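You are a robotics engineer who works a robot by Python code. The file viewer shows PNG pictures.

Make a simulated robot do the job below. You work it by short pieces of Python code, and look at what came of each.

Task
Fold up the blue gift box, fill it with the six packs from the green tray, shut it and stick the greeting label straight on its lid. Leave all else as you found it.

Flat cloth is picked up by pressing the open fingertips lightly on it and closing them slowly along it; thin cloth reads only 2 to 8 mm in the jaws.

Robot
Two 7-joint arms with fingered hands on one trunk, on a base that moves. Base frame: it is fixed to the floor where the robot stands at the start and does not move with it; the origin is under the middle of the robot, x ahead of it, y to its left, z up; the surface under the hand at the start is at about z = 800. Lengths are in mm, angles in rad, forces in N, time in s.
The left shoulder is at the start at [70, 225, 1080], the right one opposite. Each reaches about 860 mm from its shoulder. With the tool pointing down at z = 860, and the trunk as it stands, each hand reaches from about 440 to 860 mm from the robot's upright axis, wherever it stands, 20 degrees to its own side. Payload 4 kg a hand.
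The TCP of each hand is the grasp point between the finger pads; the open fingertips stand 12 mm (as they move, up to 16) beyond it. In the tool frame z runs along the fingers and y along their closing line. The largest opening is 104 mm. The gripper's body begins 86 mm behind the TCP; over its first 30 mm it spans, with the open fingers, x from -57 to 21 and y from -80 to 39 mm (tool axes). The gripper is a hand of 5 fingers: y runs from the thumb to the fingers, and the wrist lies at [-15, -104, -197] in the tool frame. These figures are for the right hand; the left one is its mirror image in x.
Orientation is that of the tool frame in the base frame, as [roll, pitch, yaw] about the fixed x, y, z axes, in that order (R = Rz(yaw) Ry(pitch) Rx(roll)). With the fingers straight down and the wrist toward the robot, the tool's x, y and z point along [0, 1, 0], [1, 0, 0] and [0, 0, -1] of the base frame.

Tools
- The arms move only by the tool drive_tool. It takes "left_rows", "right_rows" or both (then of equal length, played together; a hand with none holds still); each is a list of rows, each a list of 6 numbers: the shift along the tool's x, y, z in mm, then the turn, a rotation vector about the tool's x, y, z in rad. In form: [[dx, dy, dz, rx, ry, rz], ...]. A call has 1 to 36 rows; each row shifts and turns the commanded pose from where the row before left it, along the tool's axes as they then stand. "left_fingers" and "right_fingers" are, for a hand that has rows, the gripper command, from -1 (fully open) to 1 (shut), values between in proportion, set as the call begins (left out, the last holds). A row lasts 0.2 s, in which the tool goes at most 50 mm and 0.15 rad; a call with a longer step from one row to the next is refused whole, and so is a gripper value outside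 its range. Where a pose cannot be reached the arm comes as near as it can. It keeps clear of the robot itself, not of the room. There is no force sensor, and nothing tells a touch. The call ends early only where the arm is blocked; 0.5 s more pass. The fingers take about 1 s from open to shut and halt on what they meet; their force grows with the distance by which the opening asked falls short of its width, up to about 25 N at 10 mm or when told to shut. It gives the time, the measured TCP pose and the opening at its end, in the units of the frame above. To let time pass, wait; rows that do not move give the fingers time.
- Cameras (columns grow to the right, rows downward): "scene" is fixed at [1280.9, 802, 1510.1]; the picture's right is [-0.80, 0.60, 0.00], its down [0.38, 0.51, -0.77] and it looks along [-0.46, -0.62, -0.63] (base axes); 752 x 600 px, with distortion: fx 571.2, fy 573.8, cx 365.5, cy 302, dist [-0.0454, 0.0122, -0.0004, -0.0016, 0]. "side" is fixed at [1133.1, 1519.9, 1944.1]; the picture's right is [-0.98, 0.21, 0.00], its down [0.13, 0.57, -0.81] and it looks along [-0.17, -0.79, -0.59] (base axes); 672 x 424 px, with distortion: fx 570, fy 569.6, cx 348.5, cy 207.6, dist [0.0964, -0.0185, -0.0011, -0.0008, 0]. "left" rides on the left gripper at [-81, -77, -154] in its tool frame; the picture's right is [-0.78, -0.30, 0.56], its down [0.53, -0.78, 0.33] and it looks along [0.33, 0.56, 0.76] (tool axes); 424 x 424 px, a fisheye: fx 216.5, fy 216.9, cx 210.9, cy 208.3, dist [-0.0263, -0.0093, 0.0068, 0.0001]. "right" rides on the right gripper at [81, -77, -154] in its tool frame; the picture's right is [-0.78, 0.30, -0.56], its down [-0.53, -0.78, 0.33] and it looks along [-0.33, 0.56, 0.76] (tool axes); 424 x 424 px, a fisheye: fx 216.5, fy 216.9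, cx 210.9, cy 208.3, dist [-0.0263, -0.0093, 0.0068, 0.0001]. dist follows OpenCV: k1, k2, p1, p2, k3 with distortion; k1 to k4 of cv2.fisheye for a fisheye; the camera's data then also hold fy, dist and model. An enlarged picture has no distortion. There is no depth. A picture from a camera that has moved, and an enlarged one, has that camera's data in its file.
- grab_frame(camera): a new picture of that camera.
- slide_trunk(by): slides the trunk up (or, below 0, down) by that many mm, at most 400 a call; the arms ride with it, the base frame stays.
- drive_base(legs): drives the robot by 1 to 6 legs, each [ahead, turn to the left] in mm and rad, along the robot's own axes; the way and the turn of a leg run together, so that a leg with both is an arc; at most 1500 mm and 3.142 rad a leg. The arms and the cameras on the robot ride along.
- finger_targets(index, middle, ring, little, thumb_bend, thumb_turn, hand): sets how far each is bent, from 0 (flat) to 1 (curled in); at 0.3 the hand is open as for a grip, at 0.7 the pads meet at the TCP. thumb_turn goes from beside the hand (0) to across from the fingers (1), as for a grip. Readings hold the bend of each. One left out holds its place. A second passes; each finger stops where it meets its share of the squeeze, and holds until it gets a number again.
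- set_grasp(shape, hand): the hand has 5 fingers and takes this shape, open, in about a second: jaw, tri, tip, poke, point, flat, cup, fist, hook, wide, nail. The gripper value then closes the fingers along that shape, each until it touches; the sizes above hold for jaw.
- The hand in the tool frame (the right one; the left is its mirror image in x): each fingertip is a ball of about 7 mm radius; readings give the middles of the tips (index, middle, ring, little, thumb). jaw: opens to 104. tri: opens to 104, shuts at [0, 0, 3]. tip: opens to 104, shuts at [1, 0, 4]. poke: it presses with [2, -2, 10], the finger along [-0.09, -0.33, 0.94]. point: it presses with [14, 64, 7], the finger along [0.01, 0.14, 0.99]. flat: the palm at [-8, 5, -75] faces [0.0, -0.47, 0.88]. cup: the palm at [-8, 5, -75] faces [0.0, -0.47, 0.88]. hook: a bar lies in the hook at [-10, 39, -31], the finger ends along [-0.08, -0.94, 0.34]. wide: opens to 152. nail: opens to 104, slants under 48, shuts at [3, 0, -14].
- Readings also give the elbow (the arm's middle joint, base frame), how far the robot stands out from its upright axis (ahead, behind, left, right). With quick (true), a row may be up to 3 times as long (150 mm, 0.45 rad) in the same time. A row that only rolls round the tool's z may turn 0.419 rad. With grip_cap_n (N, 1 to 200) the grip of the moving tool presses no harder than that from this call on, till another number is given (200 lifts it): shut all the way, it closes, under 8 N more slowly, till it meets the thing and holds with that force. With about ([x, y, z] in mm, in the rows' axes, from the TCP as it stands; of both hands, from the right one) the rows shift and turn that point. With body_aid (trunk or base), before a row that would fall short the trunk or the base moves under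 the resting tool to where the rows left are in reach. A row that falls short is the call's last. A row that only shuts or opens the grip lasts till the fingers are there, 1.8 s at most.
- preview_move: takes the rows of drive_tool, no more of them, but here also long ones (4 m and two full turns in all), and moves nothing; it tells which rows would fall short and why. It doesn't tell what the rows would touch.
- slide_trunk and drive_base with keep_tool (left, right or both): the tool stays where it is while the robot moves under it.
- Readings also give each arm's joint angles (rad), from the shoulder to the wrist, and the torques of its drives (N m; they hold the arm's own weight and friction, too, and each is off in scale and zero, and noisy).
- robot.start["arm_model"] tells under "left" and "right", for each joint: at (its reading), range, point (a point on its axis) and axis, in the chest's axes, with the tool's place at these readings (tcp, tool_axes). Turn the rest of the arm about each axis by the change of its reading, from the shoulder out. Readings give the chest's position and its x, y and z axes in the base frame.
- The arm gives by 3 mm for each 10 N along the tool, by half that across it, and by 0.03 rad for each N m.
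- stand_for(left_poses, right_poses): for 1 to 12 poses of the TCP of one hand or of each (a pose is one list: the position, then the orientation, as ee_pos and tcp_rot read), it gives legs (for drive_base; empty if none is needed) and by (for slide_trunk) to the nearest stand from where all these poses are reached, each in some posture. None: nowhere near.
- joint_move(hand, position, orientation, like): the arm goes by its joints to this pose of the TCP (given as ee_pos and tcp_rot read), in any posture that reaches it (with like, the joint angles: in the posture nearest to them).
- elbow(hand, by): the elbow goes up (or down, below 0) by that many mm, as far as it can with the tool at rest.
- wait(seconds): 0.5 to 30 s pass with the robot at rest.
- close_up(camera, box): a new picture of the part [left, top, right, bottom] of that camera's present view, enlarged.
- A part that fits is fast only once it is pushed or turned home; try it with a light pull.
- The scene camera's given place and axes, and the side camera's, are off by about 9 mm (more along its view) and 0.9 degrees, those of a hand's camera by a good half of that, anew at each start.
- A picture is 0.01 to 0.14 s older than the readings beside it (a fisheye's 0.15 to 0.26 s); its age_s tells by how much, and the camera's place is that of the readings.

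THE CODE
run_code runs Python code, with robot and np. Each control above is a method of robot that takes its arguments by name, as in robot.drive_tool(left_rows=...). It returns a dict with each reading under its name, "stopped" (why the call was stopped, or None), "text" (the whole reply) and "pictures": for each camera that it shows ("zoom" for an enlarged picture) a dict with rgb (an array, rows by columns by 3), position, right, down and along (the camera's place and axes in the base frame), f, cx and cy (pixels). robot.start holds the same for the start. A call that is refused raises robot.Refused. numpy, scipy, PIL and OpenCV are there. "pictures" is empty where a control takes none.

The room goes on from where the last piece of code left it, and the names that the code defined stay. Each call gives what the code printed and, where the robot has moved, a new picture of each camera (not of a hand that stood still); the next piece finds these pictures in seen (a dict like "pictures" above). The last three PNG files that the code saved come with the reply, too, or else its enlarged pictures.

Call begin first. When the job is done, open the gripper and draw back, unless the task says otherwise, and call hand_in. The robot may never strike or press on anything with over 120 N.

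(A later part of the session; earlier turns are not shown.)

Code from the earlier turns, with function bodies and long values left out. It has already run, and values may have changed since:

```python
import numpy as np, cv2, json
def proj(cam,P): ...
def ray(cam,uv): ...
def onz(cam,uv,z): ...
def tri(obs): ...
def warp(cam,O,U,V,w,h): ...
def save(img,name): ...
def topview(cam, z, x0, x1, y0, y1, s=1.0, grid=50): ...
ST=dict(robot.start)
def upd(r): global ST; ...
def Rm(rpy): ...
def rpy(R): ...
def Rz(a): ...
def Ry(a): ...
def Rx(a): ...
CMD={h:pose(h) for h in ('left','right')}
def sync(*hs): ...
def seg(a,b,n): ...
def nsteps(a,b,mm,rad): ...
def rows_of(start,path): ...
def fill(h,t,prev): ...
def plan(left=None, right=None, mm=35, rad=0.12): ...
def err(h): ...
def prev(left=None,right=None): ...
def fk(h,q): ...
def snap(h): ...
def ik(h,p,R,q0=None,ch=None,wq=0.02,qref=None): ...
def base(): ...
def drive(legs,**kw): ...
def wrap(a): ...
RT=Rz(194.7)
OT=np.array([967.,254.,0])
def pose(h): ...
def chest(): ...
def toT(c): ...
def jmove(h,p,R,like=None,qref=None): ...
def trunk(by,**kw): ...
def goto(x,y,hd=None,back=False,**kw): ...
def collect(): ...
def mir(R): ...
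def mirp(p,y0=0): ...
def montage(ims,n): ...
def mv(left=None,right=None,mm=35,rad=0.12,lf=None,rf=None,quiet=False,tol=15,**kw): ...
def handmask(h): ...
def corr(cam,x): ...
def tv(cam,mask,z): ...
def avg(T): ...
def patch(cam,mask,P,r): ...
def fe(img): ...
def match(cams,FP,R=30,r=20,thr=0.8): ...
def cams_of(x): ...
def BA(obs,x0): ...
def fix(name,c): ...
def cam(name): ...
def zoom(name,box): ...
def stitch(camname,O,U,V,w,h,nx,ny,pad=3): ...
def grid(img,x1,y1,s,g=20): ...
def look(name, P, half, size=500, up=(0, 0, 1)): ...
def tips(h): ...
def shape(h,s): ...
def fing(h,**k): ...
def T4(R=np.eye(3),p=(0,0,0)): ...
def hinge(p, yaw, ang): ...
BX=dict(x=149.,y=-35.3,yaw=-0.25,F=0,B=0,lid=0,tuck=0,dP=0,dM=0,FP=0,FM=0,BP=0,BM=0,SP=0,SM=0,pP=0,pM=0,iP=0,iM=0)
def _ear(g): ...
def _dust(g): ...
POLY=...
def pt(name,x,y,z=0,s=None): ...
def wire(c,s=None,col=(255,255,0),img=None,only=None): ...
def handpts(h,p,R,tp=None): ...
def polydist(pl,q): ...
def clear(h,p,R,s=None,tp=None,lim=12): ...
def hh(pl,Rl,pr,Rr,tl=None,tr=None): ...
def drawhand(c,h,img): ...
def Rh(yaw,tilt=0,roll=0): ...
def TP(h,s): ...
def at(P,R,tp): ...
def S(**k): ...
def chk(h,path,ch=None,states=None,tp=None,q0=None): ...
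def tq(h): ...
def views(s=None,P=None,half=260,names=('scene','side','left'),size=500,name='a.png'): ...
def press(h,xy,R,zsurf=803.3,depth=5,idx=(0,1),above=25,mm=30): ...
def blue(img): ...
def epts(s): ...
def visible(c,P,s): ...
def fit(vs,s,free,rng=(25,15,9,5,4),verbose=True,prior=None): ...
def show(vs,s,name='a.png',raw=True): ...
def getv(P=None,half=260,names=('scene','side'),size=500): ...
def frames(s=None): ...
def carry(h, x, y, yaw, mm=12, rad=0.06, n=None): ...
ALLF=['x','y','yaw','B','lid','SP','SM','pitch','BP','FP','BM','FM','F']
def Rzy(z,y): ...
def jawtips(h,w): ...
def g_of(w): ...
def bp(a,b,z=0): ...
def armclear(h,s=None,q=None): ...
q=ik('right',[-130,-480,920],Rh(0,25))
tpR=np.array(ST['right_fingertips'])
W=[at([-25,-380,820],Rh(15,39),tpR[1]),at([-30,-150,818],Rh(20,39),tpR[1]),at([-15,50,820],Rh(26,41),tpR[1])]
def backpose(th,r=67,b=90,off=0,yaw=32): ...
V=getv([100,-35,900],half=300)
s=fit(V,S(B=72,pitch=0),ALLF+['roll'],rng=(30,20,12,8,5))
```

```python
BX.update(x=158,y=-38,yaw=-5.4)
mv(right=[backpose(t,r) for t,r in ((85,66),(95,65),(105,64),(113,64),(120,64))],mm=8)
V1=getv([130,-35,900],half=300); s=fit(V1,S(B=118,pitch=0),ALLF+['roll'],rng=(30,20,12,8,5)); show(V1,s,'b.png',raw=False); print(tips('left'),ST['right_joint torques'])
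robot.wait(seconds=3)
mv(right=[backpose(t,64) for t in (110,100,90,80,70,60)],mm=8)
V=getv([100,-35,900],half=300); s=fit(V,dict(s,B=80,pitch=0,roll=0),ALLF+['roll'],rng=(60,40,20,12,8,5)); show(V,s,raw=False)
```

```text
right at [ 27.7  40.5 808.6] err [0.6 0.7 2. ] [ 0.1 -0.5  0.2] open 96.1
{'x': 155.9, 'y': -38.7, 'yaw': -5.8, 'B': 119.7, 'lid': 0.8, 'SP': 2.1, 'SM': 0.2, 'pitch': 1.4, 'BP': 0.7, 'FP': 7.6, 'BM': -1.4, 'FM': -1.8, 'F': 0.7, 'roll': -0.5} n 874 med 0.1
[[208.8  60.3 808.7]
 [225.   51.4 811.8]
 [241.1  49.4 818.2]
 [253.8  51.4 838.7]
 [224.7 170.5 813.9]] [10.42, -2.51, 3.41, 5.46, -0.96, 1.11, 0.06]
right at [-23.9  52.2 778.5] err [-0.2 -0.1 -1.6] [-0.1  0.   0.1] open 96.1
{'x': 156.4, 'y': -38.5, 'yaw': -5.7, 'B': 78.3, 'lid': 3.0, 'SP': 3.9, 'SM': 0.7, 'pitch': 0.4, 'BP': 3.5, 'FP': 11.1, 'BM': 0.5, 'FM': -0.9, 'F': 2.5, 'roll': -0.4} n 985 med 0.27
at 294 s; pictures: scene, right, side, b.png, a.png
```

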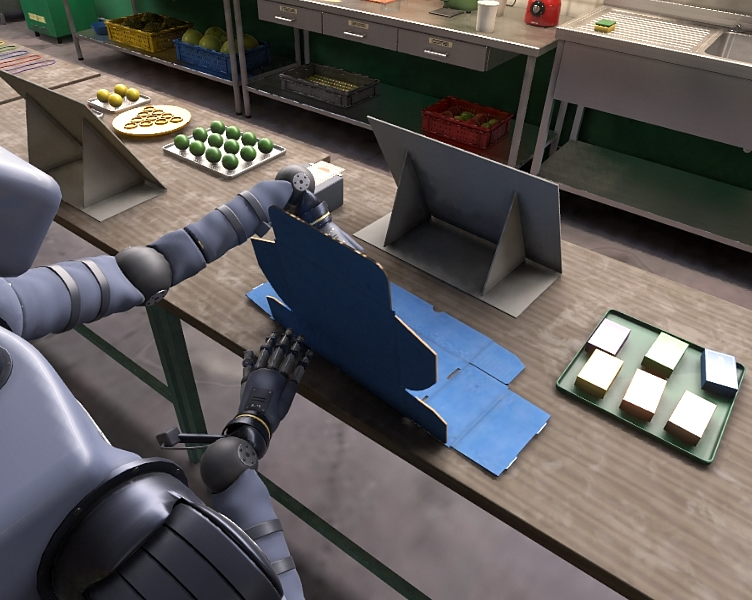

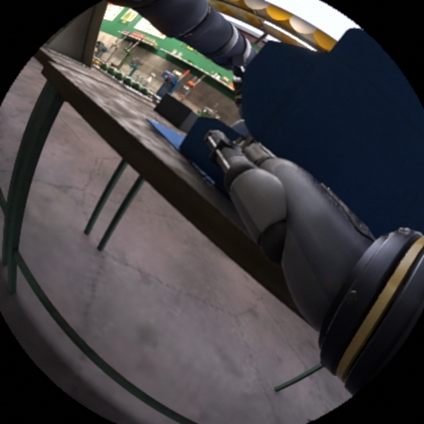

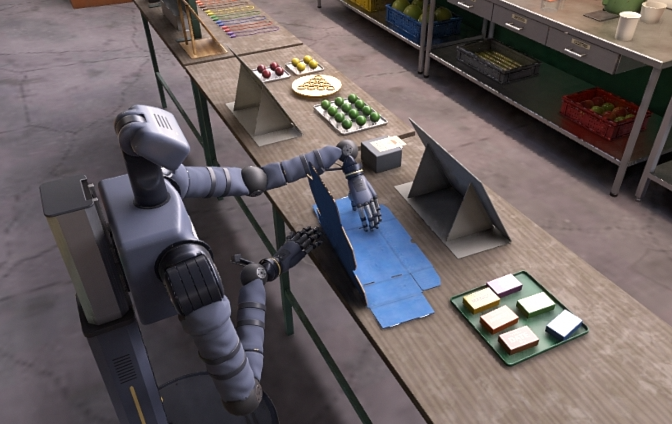

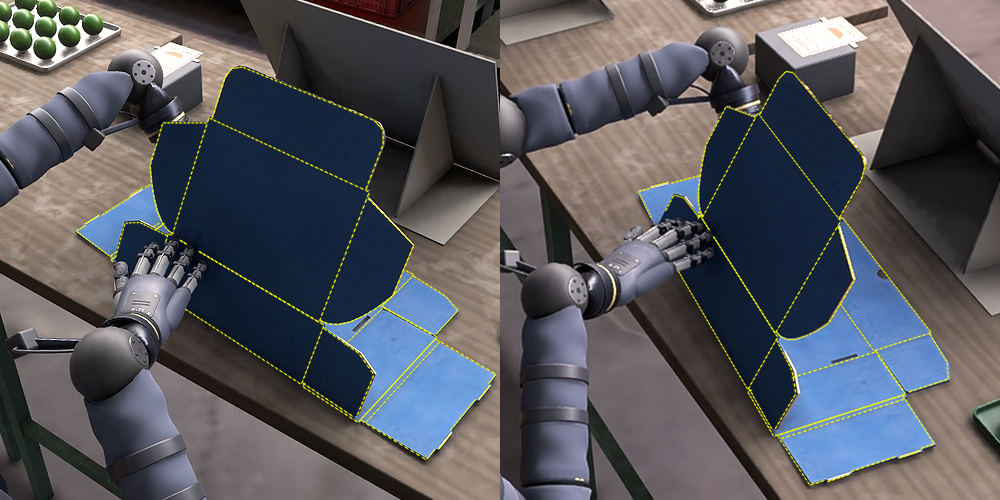

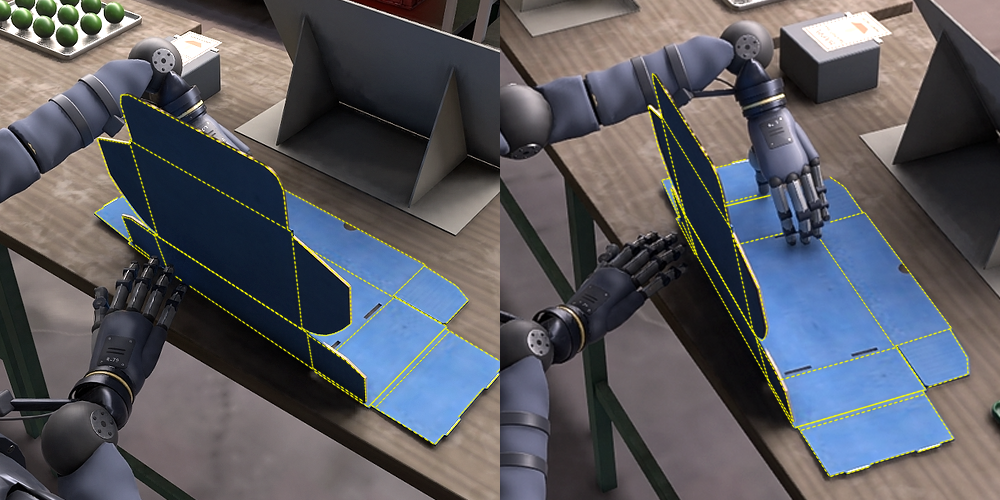

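```python
BX.update(x=156.4,y=-38.5,yaw=-5.7,B=79,lid=0,BP=3,FP=8,SP=3,SM=0,pitch=0,roll=0,F=0)
for tl,ro in ((-2,8),(4,10),(4,14)):
    Rl=Rh(-88+BX['yaw'],tl,ro); P,_=at(bp(66,112,8.5),Rl,TP('left','jaw')[:2].mean(0))
    print(P,ik('left',P,Rl)[1],[{k:v for k,v in clear('left',P,Rl,S(B=t),lim=20).items() if k in('B','BP','lid','dP','tuck')} for t in (128,135)])
p,R=CMD['left']; mv(left=[(p+[0,0,30],R)],mm=12,quiet=True); shape('left','jaw')
Rl=Rh(-85+BX['yaw'],-1,9); press('left',bp(66,112)[:2],Rl,depth=8,above=15)
mv(right=[backpose(t,r,b=100) for t,r in ((75,67),(85,66),(95,65),(105,64),(115,63),(125,63),(134,63))],mm=8)
V1=getv([150,-35,900],half=300); s=fit(V1,S(B=132),ALLF+['roll','dP'],rng=(30,20,12,8,5)); show(V1,s,'b.png',raw=False); print(tips('left'),ST['right_joint torques'])
robot.wait(seconds=2)
mv(right=[backpose(t,63,b=100) for t in (120,110,100,90,80,70)],mm=8)
V=getv([100,-35,900],half=300); s=fit(V,dict(s,B=90,pitch=0,roll=0,lid=0,dP=0),ALLF+['roll','dP'],rng=(40,20,12,8,5)); show(V,s,raw=False)
```

```text
[234.3 124.7 814.8] 0.0008299290749049489 [{'dP': 'palm:0'}, {'lid': 'palm:14', 'dP': 'palm:-15'}]
[234.2 124.9 808.6] 0.0008120211631585724 [{'dP': 'palm:8'}, {'dP': 'palm:-11'}]
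[234.1 124.9 808.4] 0.0006510533197279644 [{'dP': 'palm:3'}, {'lid': 'f0:18', 'dP': 'palm:-15'}]
left at [230.6 125.1 812.4] err [-0.6  0.5  5.4] [-0.9 -0.4 -0.4] open 96.4
[[224.   66.3 808.7]
 [241.1  65.6 811.1]
 [256.9  65.3 817.3]
 [268.6  68.4 838.3]
 [231.5 184.8 811.4]]
right at [ 39.5  48.8 802. ] err [ 1.7  1.2 -0.3] [-0.1 -0.5  0.3] open 96.1
{'x': 158.4, 'y': -39.7, 'yaw': -5.9, 'B': 128.3, 'lid': 1.7, 'SP': 1.3, 'SM': 0.1, 'pitch': 1.1, 'BP': -0.4, 'FP': 8.0, 'BM': -0.2, 'FM': -0.9, 'F': 0.5, 'roll': -0.5, 'dP': 0.7} n 865 med 0.13
[[224.1  66.5 809.4]
 [241.8  65.4 810.8]
 [257.3  65.4 817.7]
 [268.9  68.6 838.7]
 [231.8 185.1 810.7]] [10.02, -1.51, 2.93, 5.08, -0.87, 1.07, 0.15]
right at [-13.1  61.  787.2] err [ 2.4  0.4 -0.6] [-0.2 -0.1  0.1] open 96.1
{'x': 157.9, 'y': -39.7, 'yaw': -5.8, 'B': 86.3, 'lid': 3.3, 'SP': 2.3, 'SM': -0.1, 'pitch': 1.4, 'BP': 4.0, 'FP': 116.9, 'BM': 0.5, 'FM': -1.6, 'F': -0.3, 'roll': -0.5, 'dP': 2.5} n 922 med 0.36
at 310 s; pictures: scene, right, left, side, b.png, a.png
```

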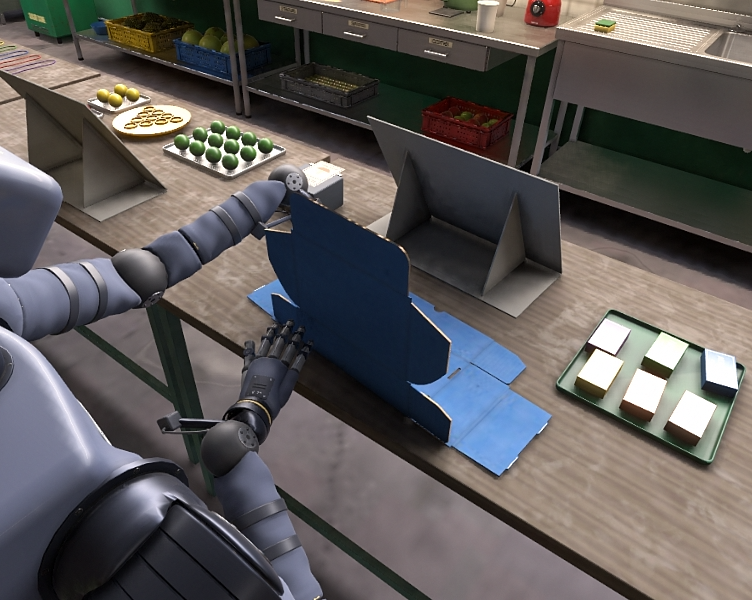

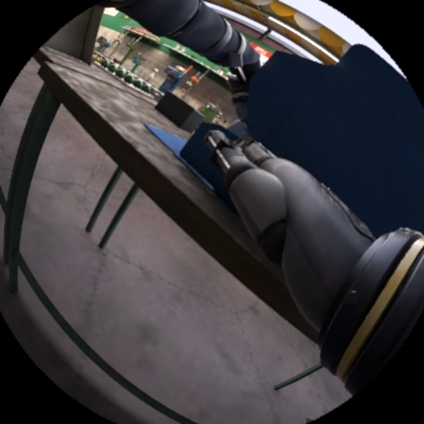

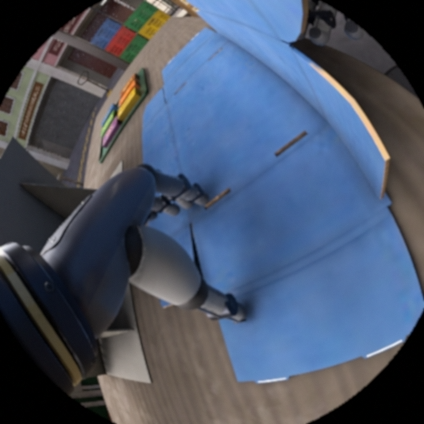

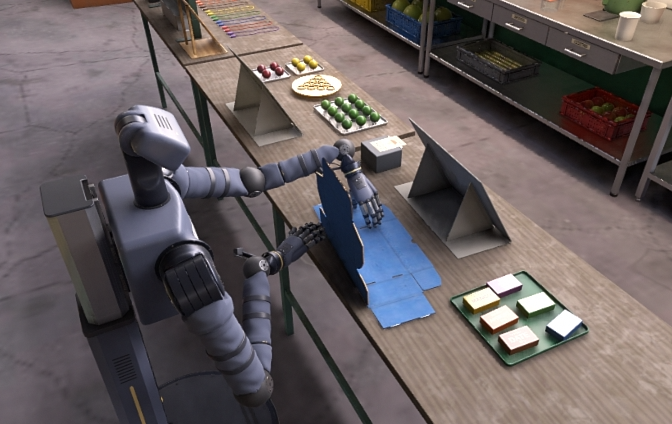

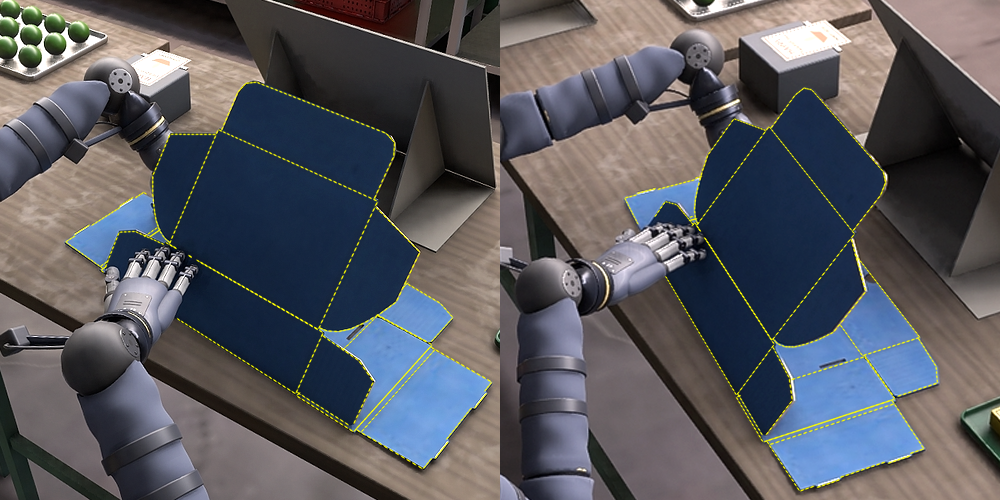

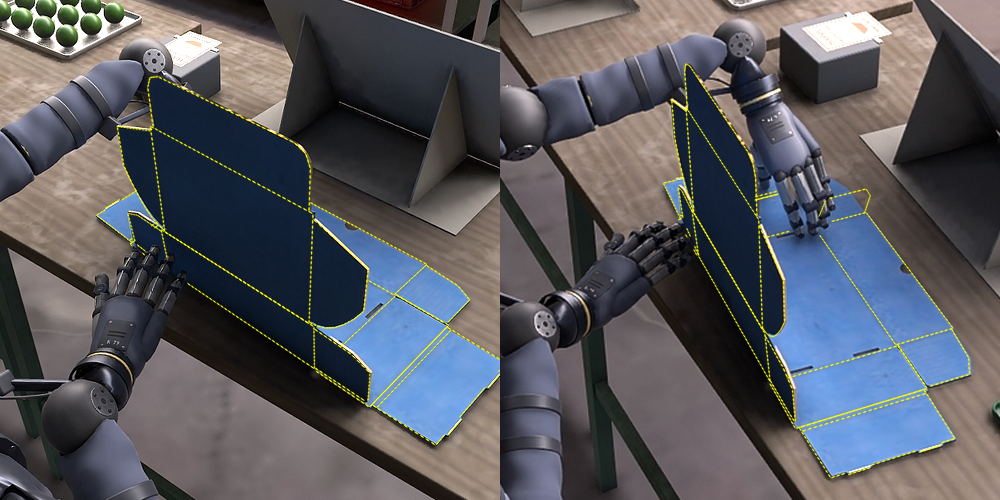

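```python
BX.update(x=157.9,y=-39.7,yaw=-5.8,B=88,lid=3,BP=3,FP=8,SP=3,SM=0,pitch=0,roll=0,F=0)
p,R=CMD['left']; pr,Rr=CMD['right']
mv(left=[(p+[0,0,40],R)],right=[(pr+[-30,-20,15],Rr)],mm=15,quiet=True)
mv(left=[([170,300,930],Rh(-60,0))],right=[([-30,-330,900],Rh(10,20))]); shape('left','jaw'); shape('right','jaw')
print(ST['right_joint angles'],ST['left_joint angles'])
mv(left=[([100,330,930],Rh(-20,0))],right=[([40,-370,930],Rh(20,0))])
trunk(300)
V=getv([120,-35,930],half=320,size=600); s=fit(V,BX,ALLF+['z','dP','dM','tuck'],rng=(20,12,8,5)); show(V,s,raw=False); print(chest()[0])
```

```text
MSG ['right hand out of reach, approached as far as the arm can: row 4 (row 4: joint 4 at its end (1 is at the shoulder); short by 32.0 mm and 0.035 rad)']
left at [208.3 189.  875.2] err [  38.3 -111.   -54.8] [  2.1  -5.4 -19.7]
right at [-37.8 -61.6 830.3] err [ -7.8 268.4 -69.7] [  3.5 -10.9  11.8]
Traceback (most recent call last):
  File "code51", line 5, in <module>
    mv(left=[([170,300,930],Rh(-60,0))],right=[([-30,-330,900],Rh(10,20))]); shape('left','jaw'); shape('right','jaw')
    ~~^^^^^^^^^^^^^^^^^^^^^^^^^^^^^^^^^^^^^^^^^^^^^^^^^^^^^^^^^^^^^^^^^^^^^
  File "code21", line 18, in mv
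    sync(*paths); raise RuntimeError('stopped')
                  ^^^^^^^^^^^^^^^^^^^^^^^^^^^^^
RuntimeError: stopped
at 315 s; pictures: scene, right, left, side
```

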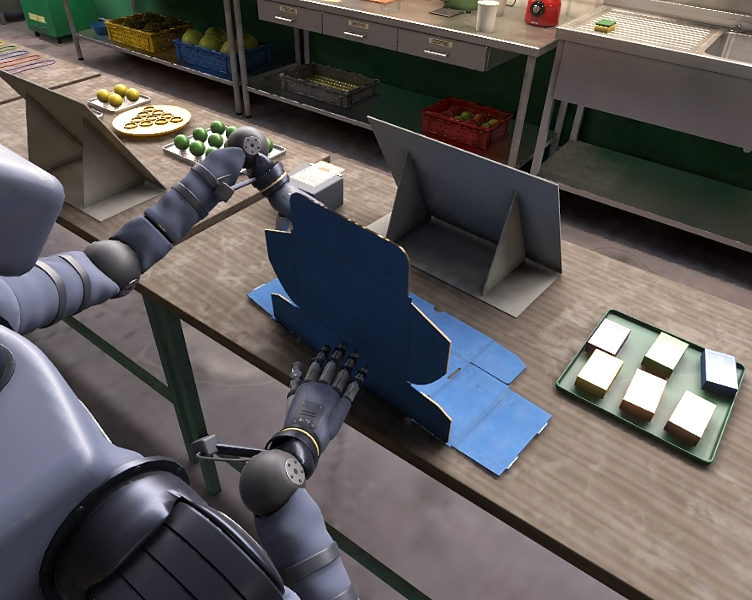

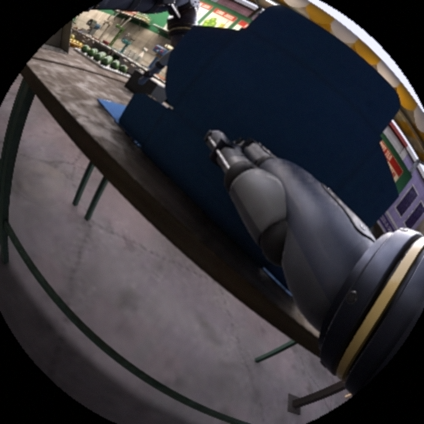

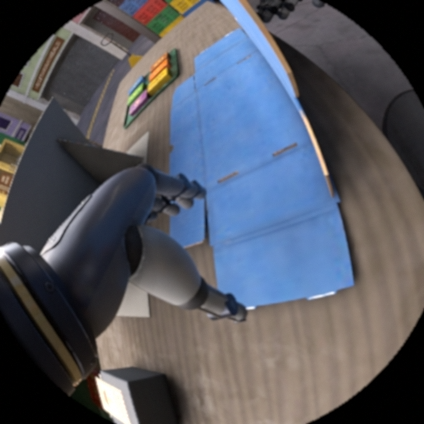

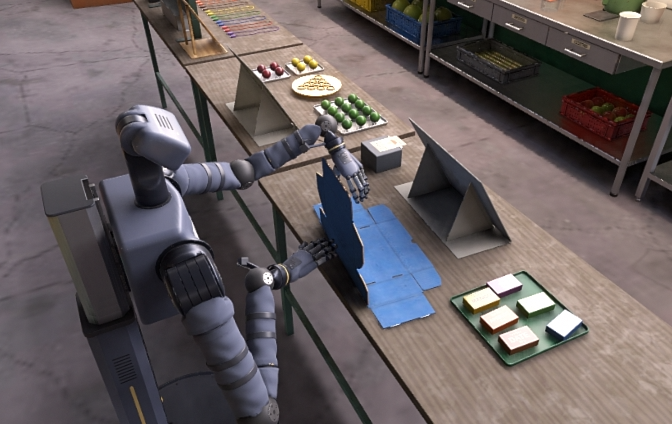

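```python
mv(left=[([170,310,900],Rh(-55,0))]); trunk(120,keep_tool='both'); sync()
mv(right=[([-40,-250,840],Rh(20,15)),([20,-380,900],Rh(20,0))],left=[([150,330,900],Rh(-40,0)),([80,340,900],Rh(-20,0))]); shape('left','jaw'); shape('right','jaw')
trunk(200)
V=getv([120,-35,930],half=320,size=600); s=fit(V,BX,ALLF+['z','dP','dM','tuck'],rng=(20,12,8,5)); show(V,s,raw=False); print(chest()[0],ST['right_joint angles'],ST['left_joint angles'])
```

```text
left at [169.4 308.6 900.5] err [-0.6 -1.4  0.5] [-0.   0.2  0.1] open 96.7
left at [ 79.5 339.1 900.6] err [-0.5 -0.9  0.6] [-0.2 -0.6  0.4] open 96.7
right at [  18.2 -380.5  899.7] err [-1.8 -0.5 -0.3] [0.  0.4 0.1] open 96.1
{'x': 158.5, 'y': -37.0, 'yaw': -5.5, 'B': 91.1, 'lid': 0.1, 'SP': 2.3, 'SM': 0.2, 'pitch': 1.4, 'BP': 3.0, 'FP': 13.9, 'BM': -1.7, 'FM': -2.9, 'F': 1.0, 'z': 801.3, 'dP': 0.7, 'dM': -2.9, 'tuck': 0.1} n 303 med 0.19
[-444.6  -21.6 1405.3] [0.384, 1.475, -0.688, 2.046, 1.164, -0.724, 0.309] [0.257, 0.775, -0.023, 1.833, 0.929, -1.344, -0.126]
at 330 s; pictures: scene, right, left, side, a.png
```

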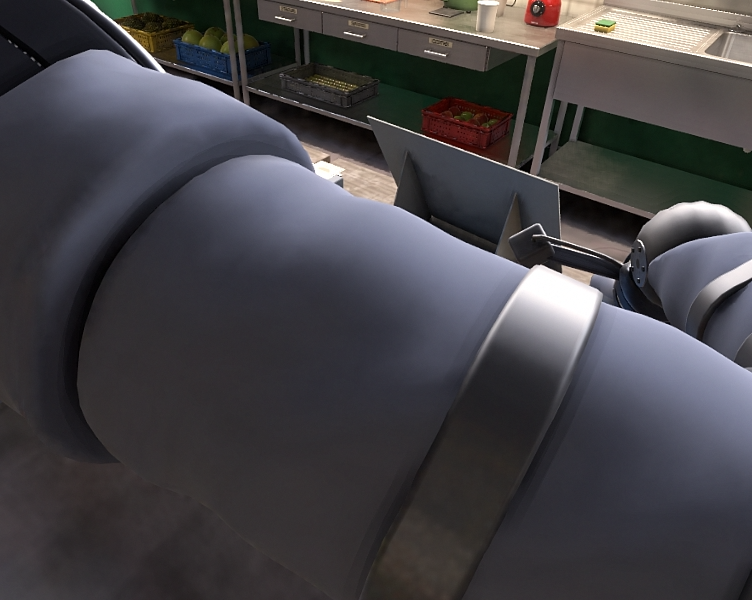

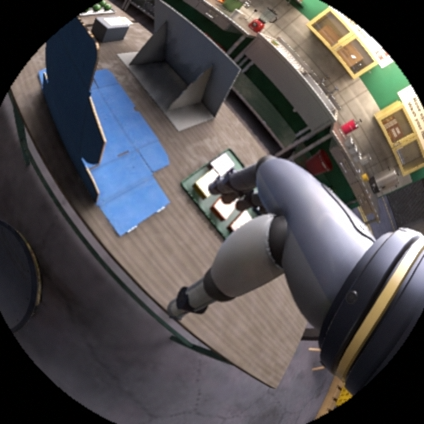

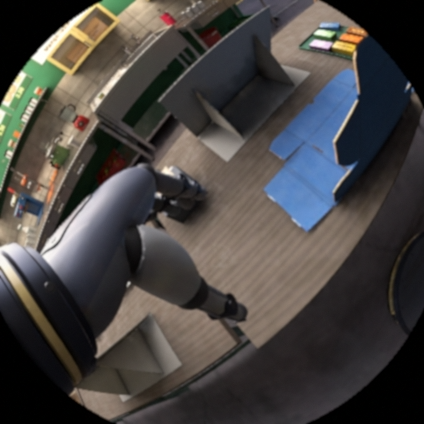

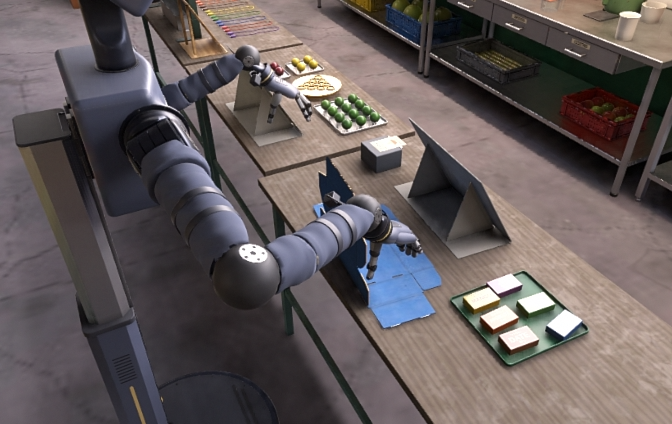

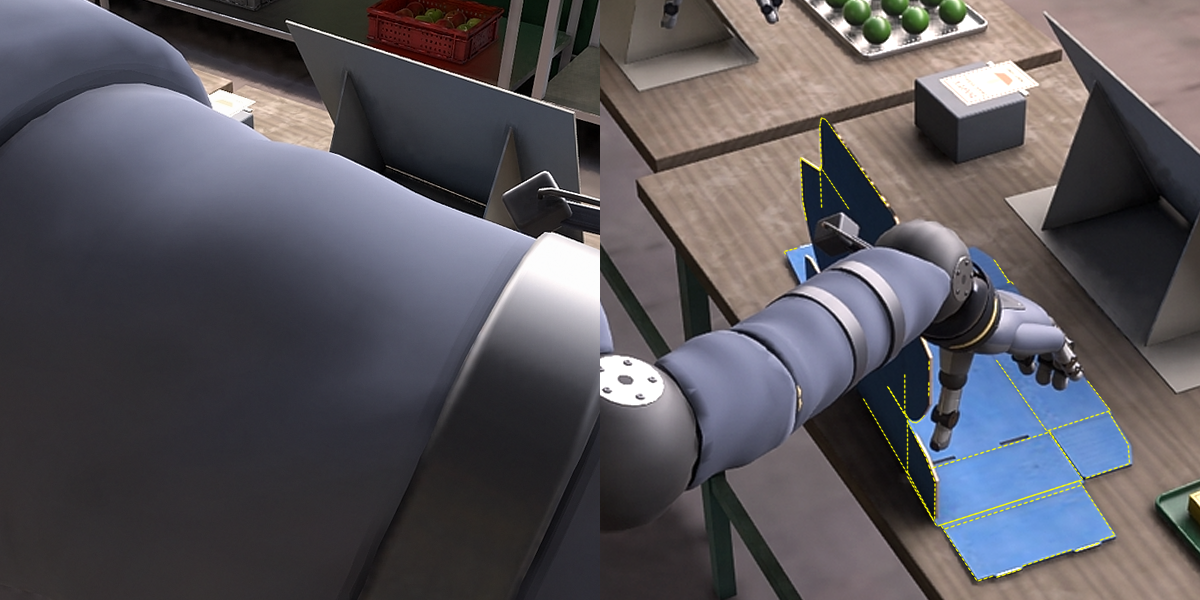

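```python
upd(robot.elbow(hand='right',by=-230)); print(ST['right_joint angles'])
V=getv([120,-35,930],half=300,size=500,names=('left','right','side')); s=fit(V,BX,ALLF+['z','dP','dM','tuck'],rng=(20,12,8,5)); show(V,s,raw=False)
BX.update(x=s['x'],y=s['y'],yaw=s['yaw'],B=s['B']+s['pitch'],lid=s['lid'])
Pg=pt('tuck',45,0); Rg=Rh(BX['yaw']); print(Pg)
def turnpath(p,R,c0,y0,keys,lift):
    out=[]
    for (x,y,yaw) in keys:
        d=yaw-y0; out.append((np.array([x,y,lift])+Rz(d)@(p-np.array([c0[0],c0[1],0])),Rz(d)@R))
    return out
keys=[(140,-20,-6),(110,0,-15),(90,10,-30),(85,10,-45),(85,10,-60),(85,10,-75),(85,10,-90)]
Wt=turnpath(Pg,Rg,(BX['x'],BX['y']),BX['yaw'],keys,25)
chk('left',[(Pg+[0,0,70],Rg),(Pg,Rg)]+Wt,q0=np.array(ST['left_joint angles']),tp=jawtips('left',40))
```

```text
[0.035, 0.62, 0.274, 2.044, 0.869, -1.515, -0.215]
{'x': 156.0, 'y': -40.4, 'yaw': -5.4, 'B': 75.1, 'lid': 22.5, 'SP': 1.1, 'SM': 0.5, 'pitch': 0.6, 'BP': 16.6, 'FP': 5.1, 'BM': 9.6, 'FM': -1.3, 'F': 0.5, 'z': 806.0, 'dP': 10.8, 'dM': 22.3, 'tuck': -6.2} n 1162 med 0.5
[  84.7  -33.6 1080. ]
0 p [  85.  -34. 1150.] q [0.89, 0.19, -0.99, 1.83, 0.35, -1.75, 0.97] e 0 0 elb [-116.  252. 1209.] {}
1 p [  85.  -34. 1080.] q [0.74, 0.19, -1.0, 1.77, 0.22, -1.6, 0.94] e 0 0 elb [-148.  253. 1172.] {}
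2 p [  69.  -13. 1105.] q [0.75, 0.25, -0.98, 1.89, 0.27, -1.68, 0.94] e 0 0 elb [-148.  274. 1178.] {'tuck': 'f0:-5'}
3 p [  41.   19. 1105.] q [0.68, 0.39, -0.93, 2.05, 0.37, -1.62, 0.81] e 0 0 elb [-172.  318. 1173.] {'tuck': 'f2:8'}
4 p [  28.   46. 1105.] q [0.65, 0.54, -0.87, 2.11, 0.58, -1.45, 0.55] e 0 0 elb [-191.  364. 1184.] {}
5 p [  34.   61. 1105.] q [0.68, 0.63, -0.84, 2.05, 0.82, -1.31, 0.24] e 0 0 elb [-194.  388. 1200.] {'tuck': 'f2:11'}
6 p [  49.   72. 1105.] q [0.72, 0.64, -0.8, 1.91, 1.08, -1.27, -0.15] e 0 0 elb [-187.  392. 1210.] {'tuck': 'f2:-0'}
7 p [  66.   79. 1105.] q [0.76, 0.58, -0.75, 1.74, 1.27, -1.35, -0.53] e 0 0 elb [-172.  376. 1211.] {'tuck': 'f2:-4'}
8 p [  85.   82. 1105.] q [0.82, 0.49, -0.72, 1.54, 1.37, -1.49, -0.87] e 0 0 elb [-149.  349. 1215.] {'tuck': 'f1:-8'}
at 339 s; pictures: scene, side, a.png
```

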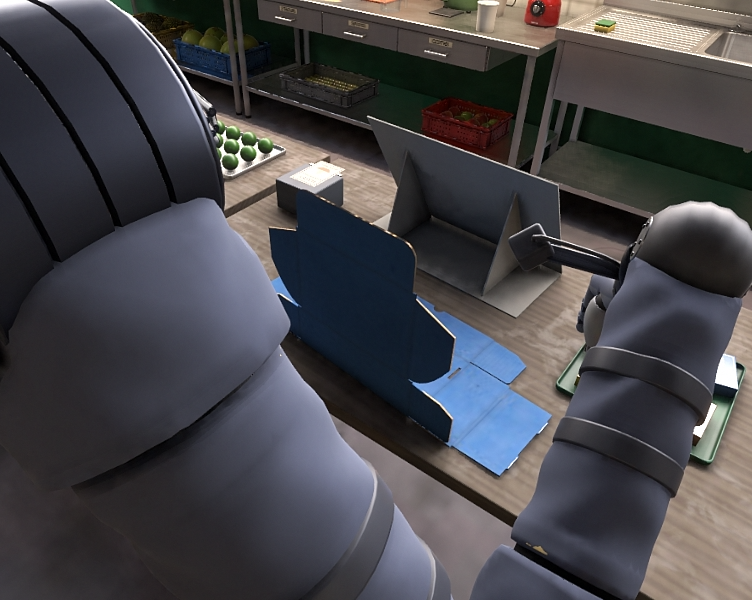

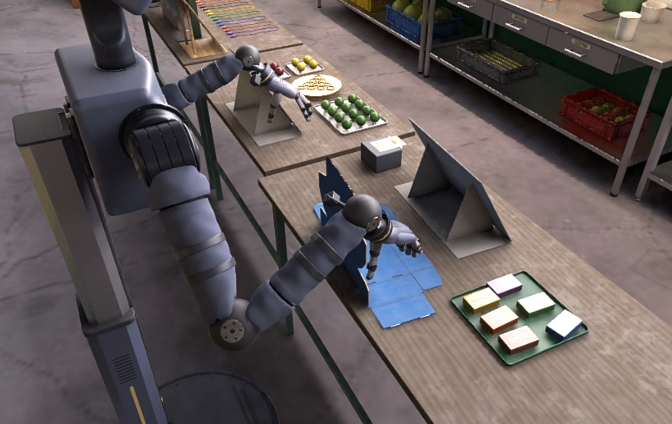

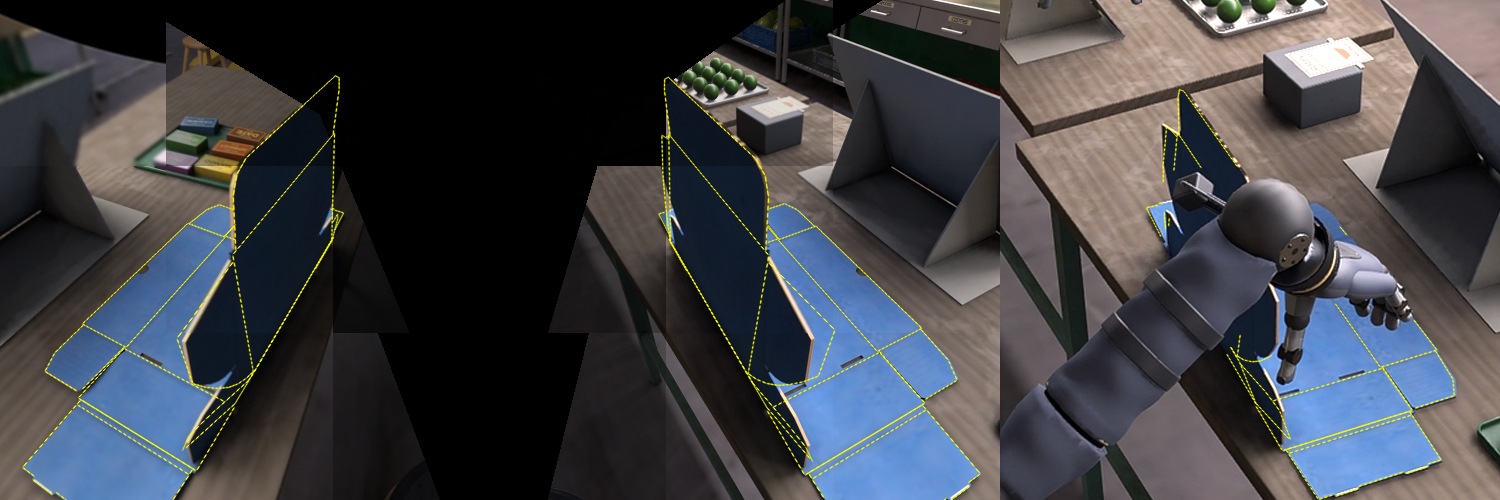

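```python
BX.update(x=157.9,y=-39.7,yaw=-5.6,B=91,lid=0.5,z=803.)
V=getv([120,-35,930],half=300,size=500,names=('scene','side','L','R'))
s=fit(V,BX,['x','y','yaw','B','lid','z'],rng=(10,6,4),prior=0.2); show([V['scene'],V['side']],s,raw=False); show([V['L'],V['R']],s,'b.png',raw=False)
```

```text
{'x': 157.8, 'y': -39.6, 'yaw': -5.7, 'B': 88.6, 'lid': 0.8, 'z': 805.7} n 1386 med 0.34
at 342 s; pictures: a.png, b.png
```

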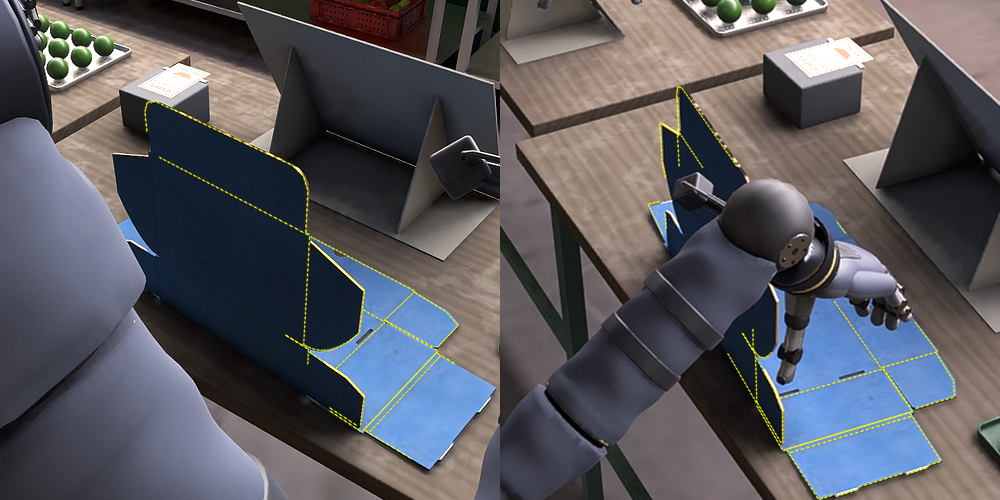

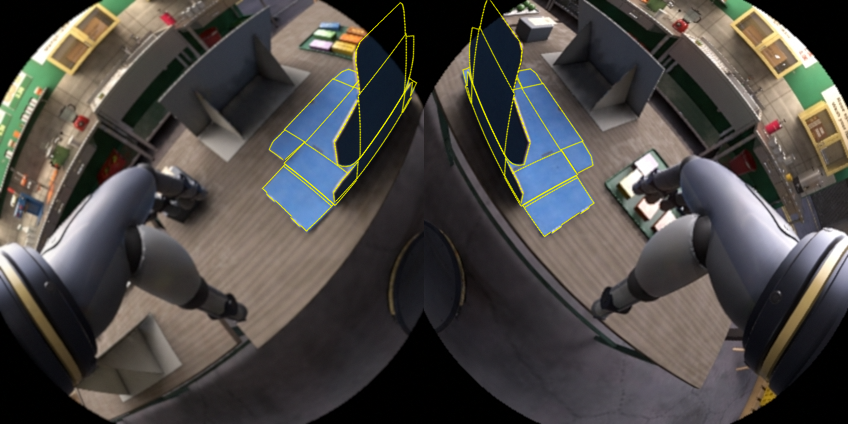

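```python
BX.update(s); BX['z']=804.
Pg=pt('tuck',42,0); Rg=Rh(BX['yaw']); print(Pg)
mv(left=[([80,250,1170],Rh(-10)),(Pg+[0,0,80],Rg)],right=[([0,-420,1100],Rh(30))],lf=g_of(60))
mv(left=[(Pg,Rg)],mm=20)
mv(left=[(None,None)],lf=1,grip_cap_n=25); print(ST['left_fingertips'])
mv(left=[(Pg+[0,0,25],Rg)],mm=8)
V=getv([120,-35,930],half=300,size=500,names=('scene','side','right')); show(V,BX,raw=False)
```

```text
[  72.6  -31.2 1083.5]
left at [  71.2  -31.8 1163.1] err [-1.4 -0.6 -0.4] [0.3 0.  0.1] open 60.1
right at [  -0.8 -420.4 1099.5] err [-0.8 -0.4 -0.5] [-0.2 -0.3  0. ] open 103.8
left at [  69.1  -31.6 1082.9] err [-3.5 -0.4 -0.6] [ 0.4  0.1 -0.1] open 60.1
left at [  69.3  -31.9 1082.6] err [-3.3 -0.8 -0.9] [ 0.3 -0.  -0.1] open 1.2
[[-6.0, 1.9, 3.5], [11.2, 1.8, 3.1], [27.9, 2.1, 1.3], [41.6, 42.1, -11.6], [0.7, -10.0, 2.3]]
left at [  70.1  -29.4 1107.9] err [-2.4  1.8 -0.6] [ 0.2  0.  -0.1] open 0.1
at 353 s; pictures: scene, right, left, side, a.png
```

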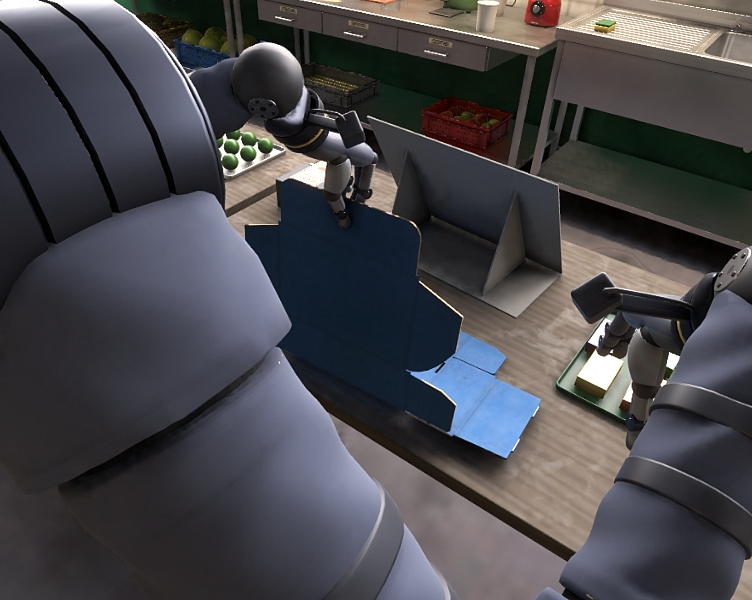

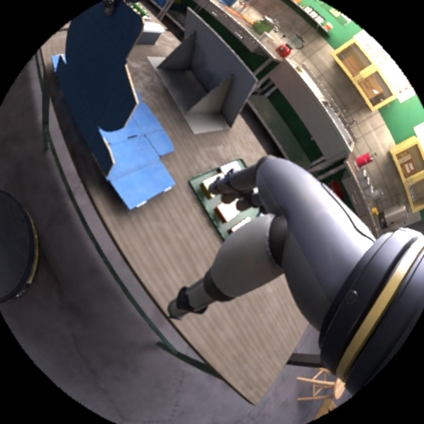

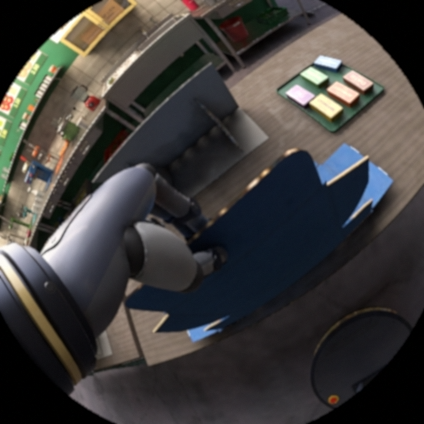

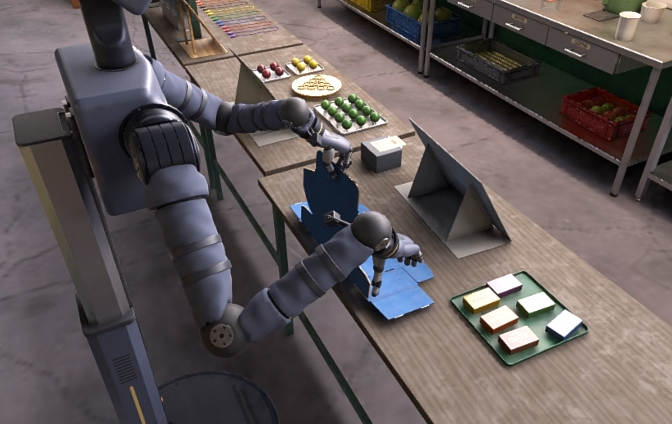

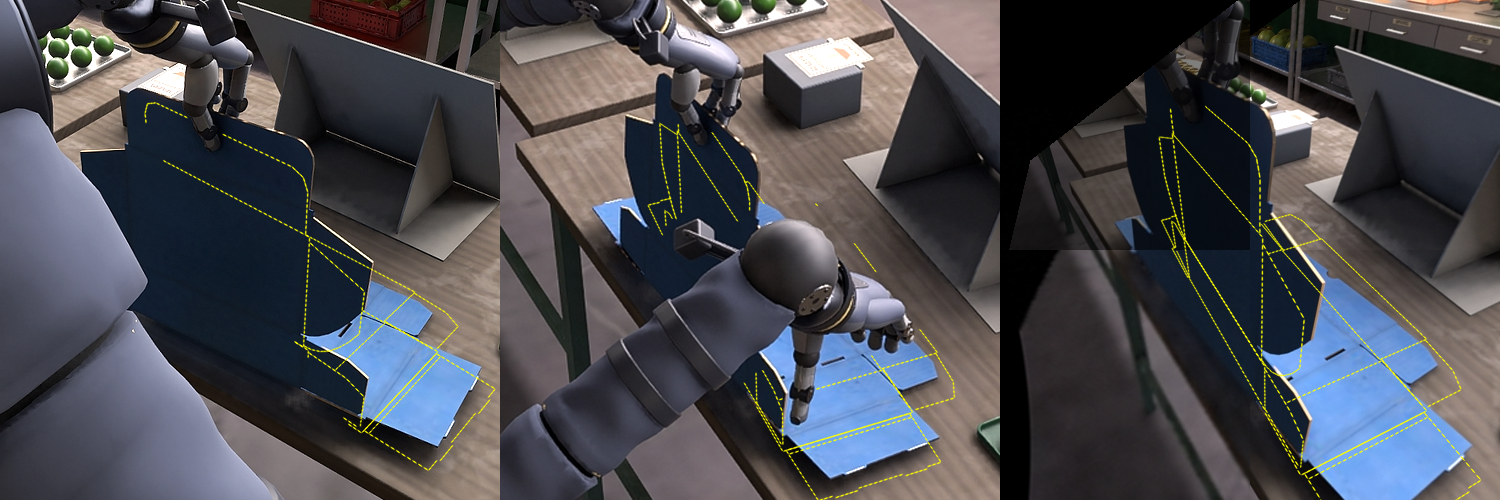

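```python
keys=[(145,-20,-6),(120,0,-15),(100,10,-30),(95,10,-45)]
Wt=turnpath(Pg,Rg,(BX['x'],BX['y']),BX['yaw'],keys,28)
mv(left=Wt,mm=10,rad=0.05)
V=getv([120,0,900],half=330,size=500,names=('scene','side','right')); show(V,S(x=95,y=10,yaw=-40,z=815),'b.png',raw=False)
```

```text
left at [  30.9   70.2 1111.5] err [-3.5 -0.4  0. ] [ 0.3  0.  -0.1] open 0.1
at 357 s; pictures: scene, left, side, b.png
```

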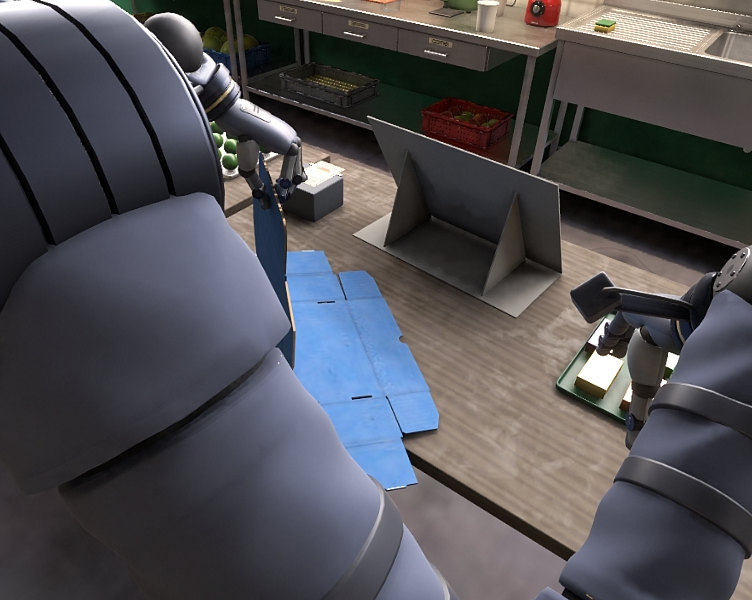

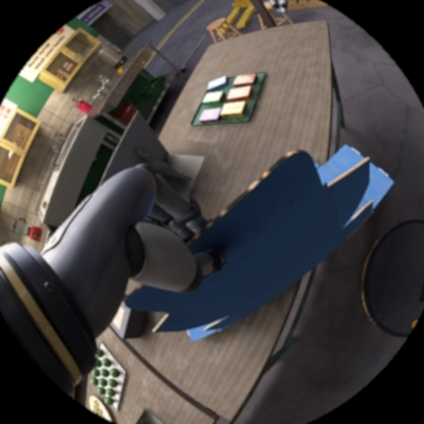

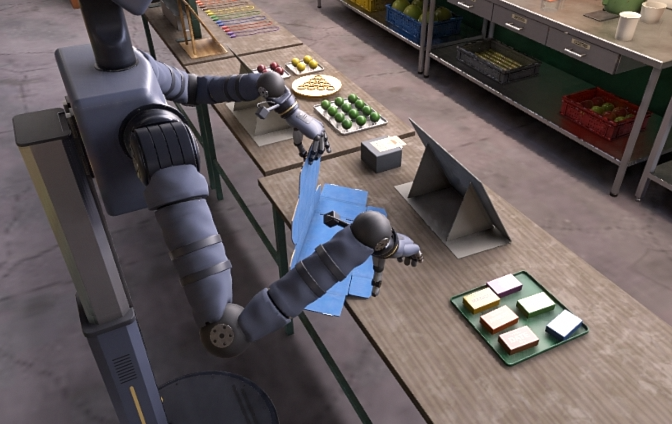

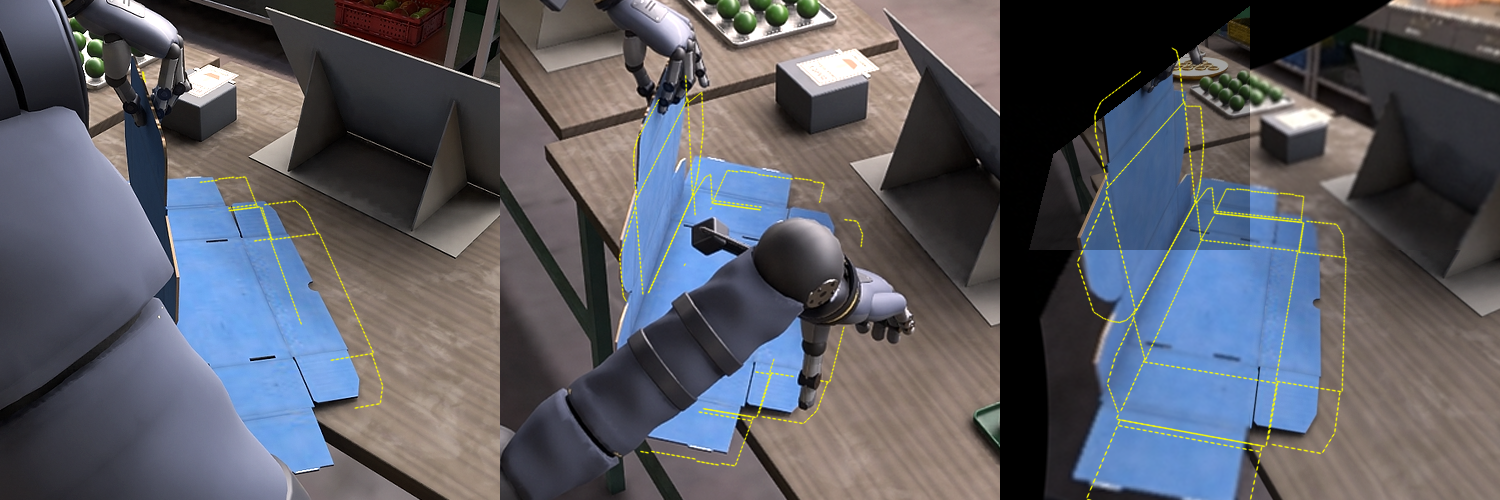

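```python
keys=[(92,5,-60),(88,0,-75),(88,-5,-90),(88,-5,-99)]
Wt=turnpath(Pg,Rg,(BX['x'],BX['y']),BX['yaw'],keys,28)
mv(left=Wt,mm=10,rad=0.05)
p,R=CMD['left']; mv(left=[(p+[0,-8,-28],R)],mm=6)
V=getv([120,0,900],half=330,size=500,names=('scene','side','right'))
s=fit(V,S(x=90,y=10,yaw=-92,z=803),['x','y','yaw','B','lid'],rng=(40,25,15,10,6,4),prior=0.1); show(V,s,raw=False)
```

```text
left at [  98.9   77.8 1112.1] err [-2.5 -1.9  0.6] [ 0.   0.3 -0.2] open 0.1
left at [  99.8   71.7 1082.8] err [-1.6  0.1 -0.7] [-0.   0.4 -0.3] open 0.1
{'x': 97.5, 'y': 12.5, 'yaw': -94.2, 'B': 93.0, 'lid': 0.9} n 1133 med 0.28
at 363 s; pictures: scene, left, side, a.png
```

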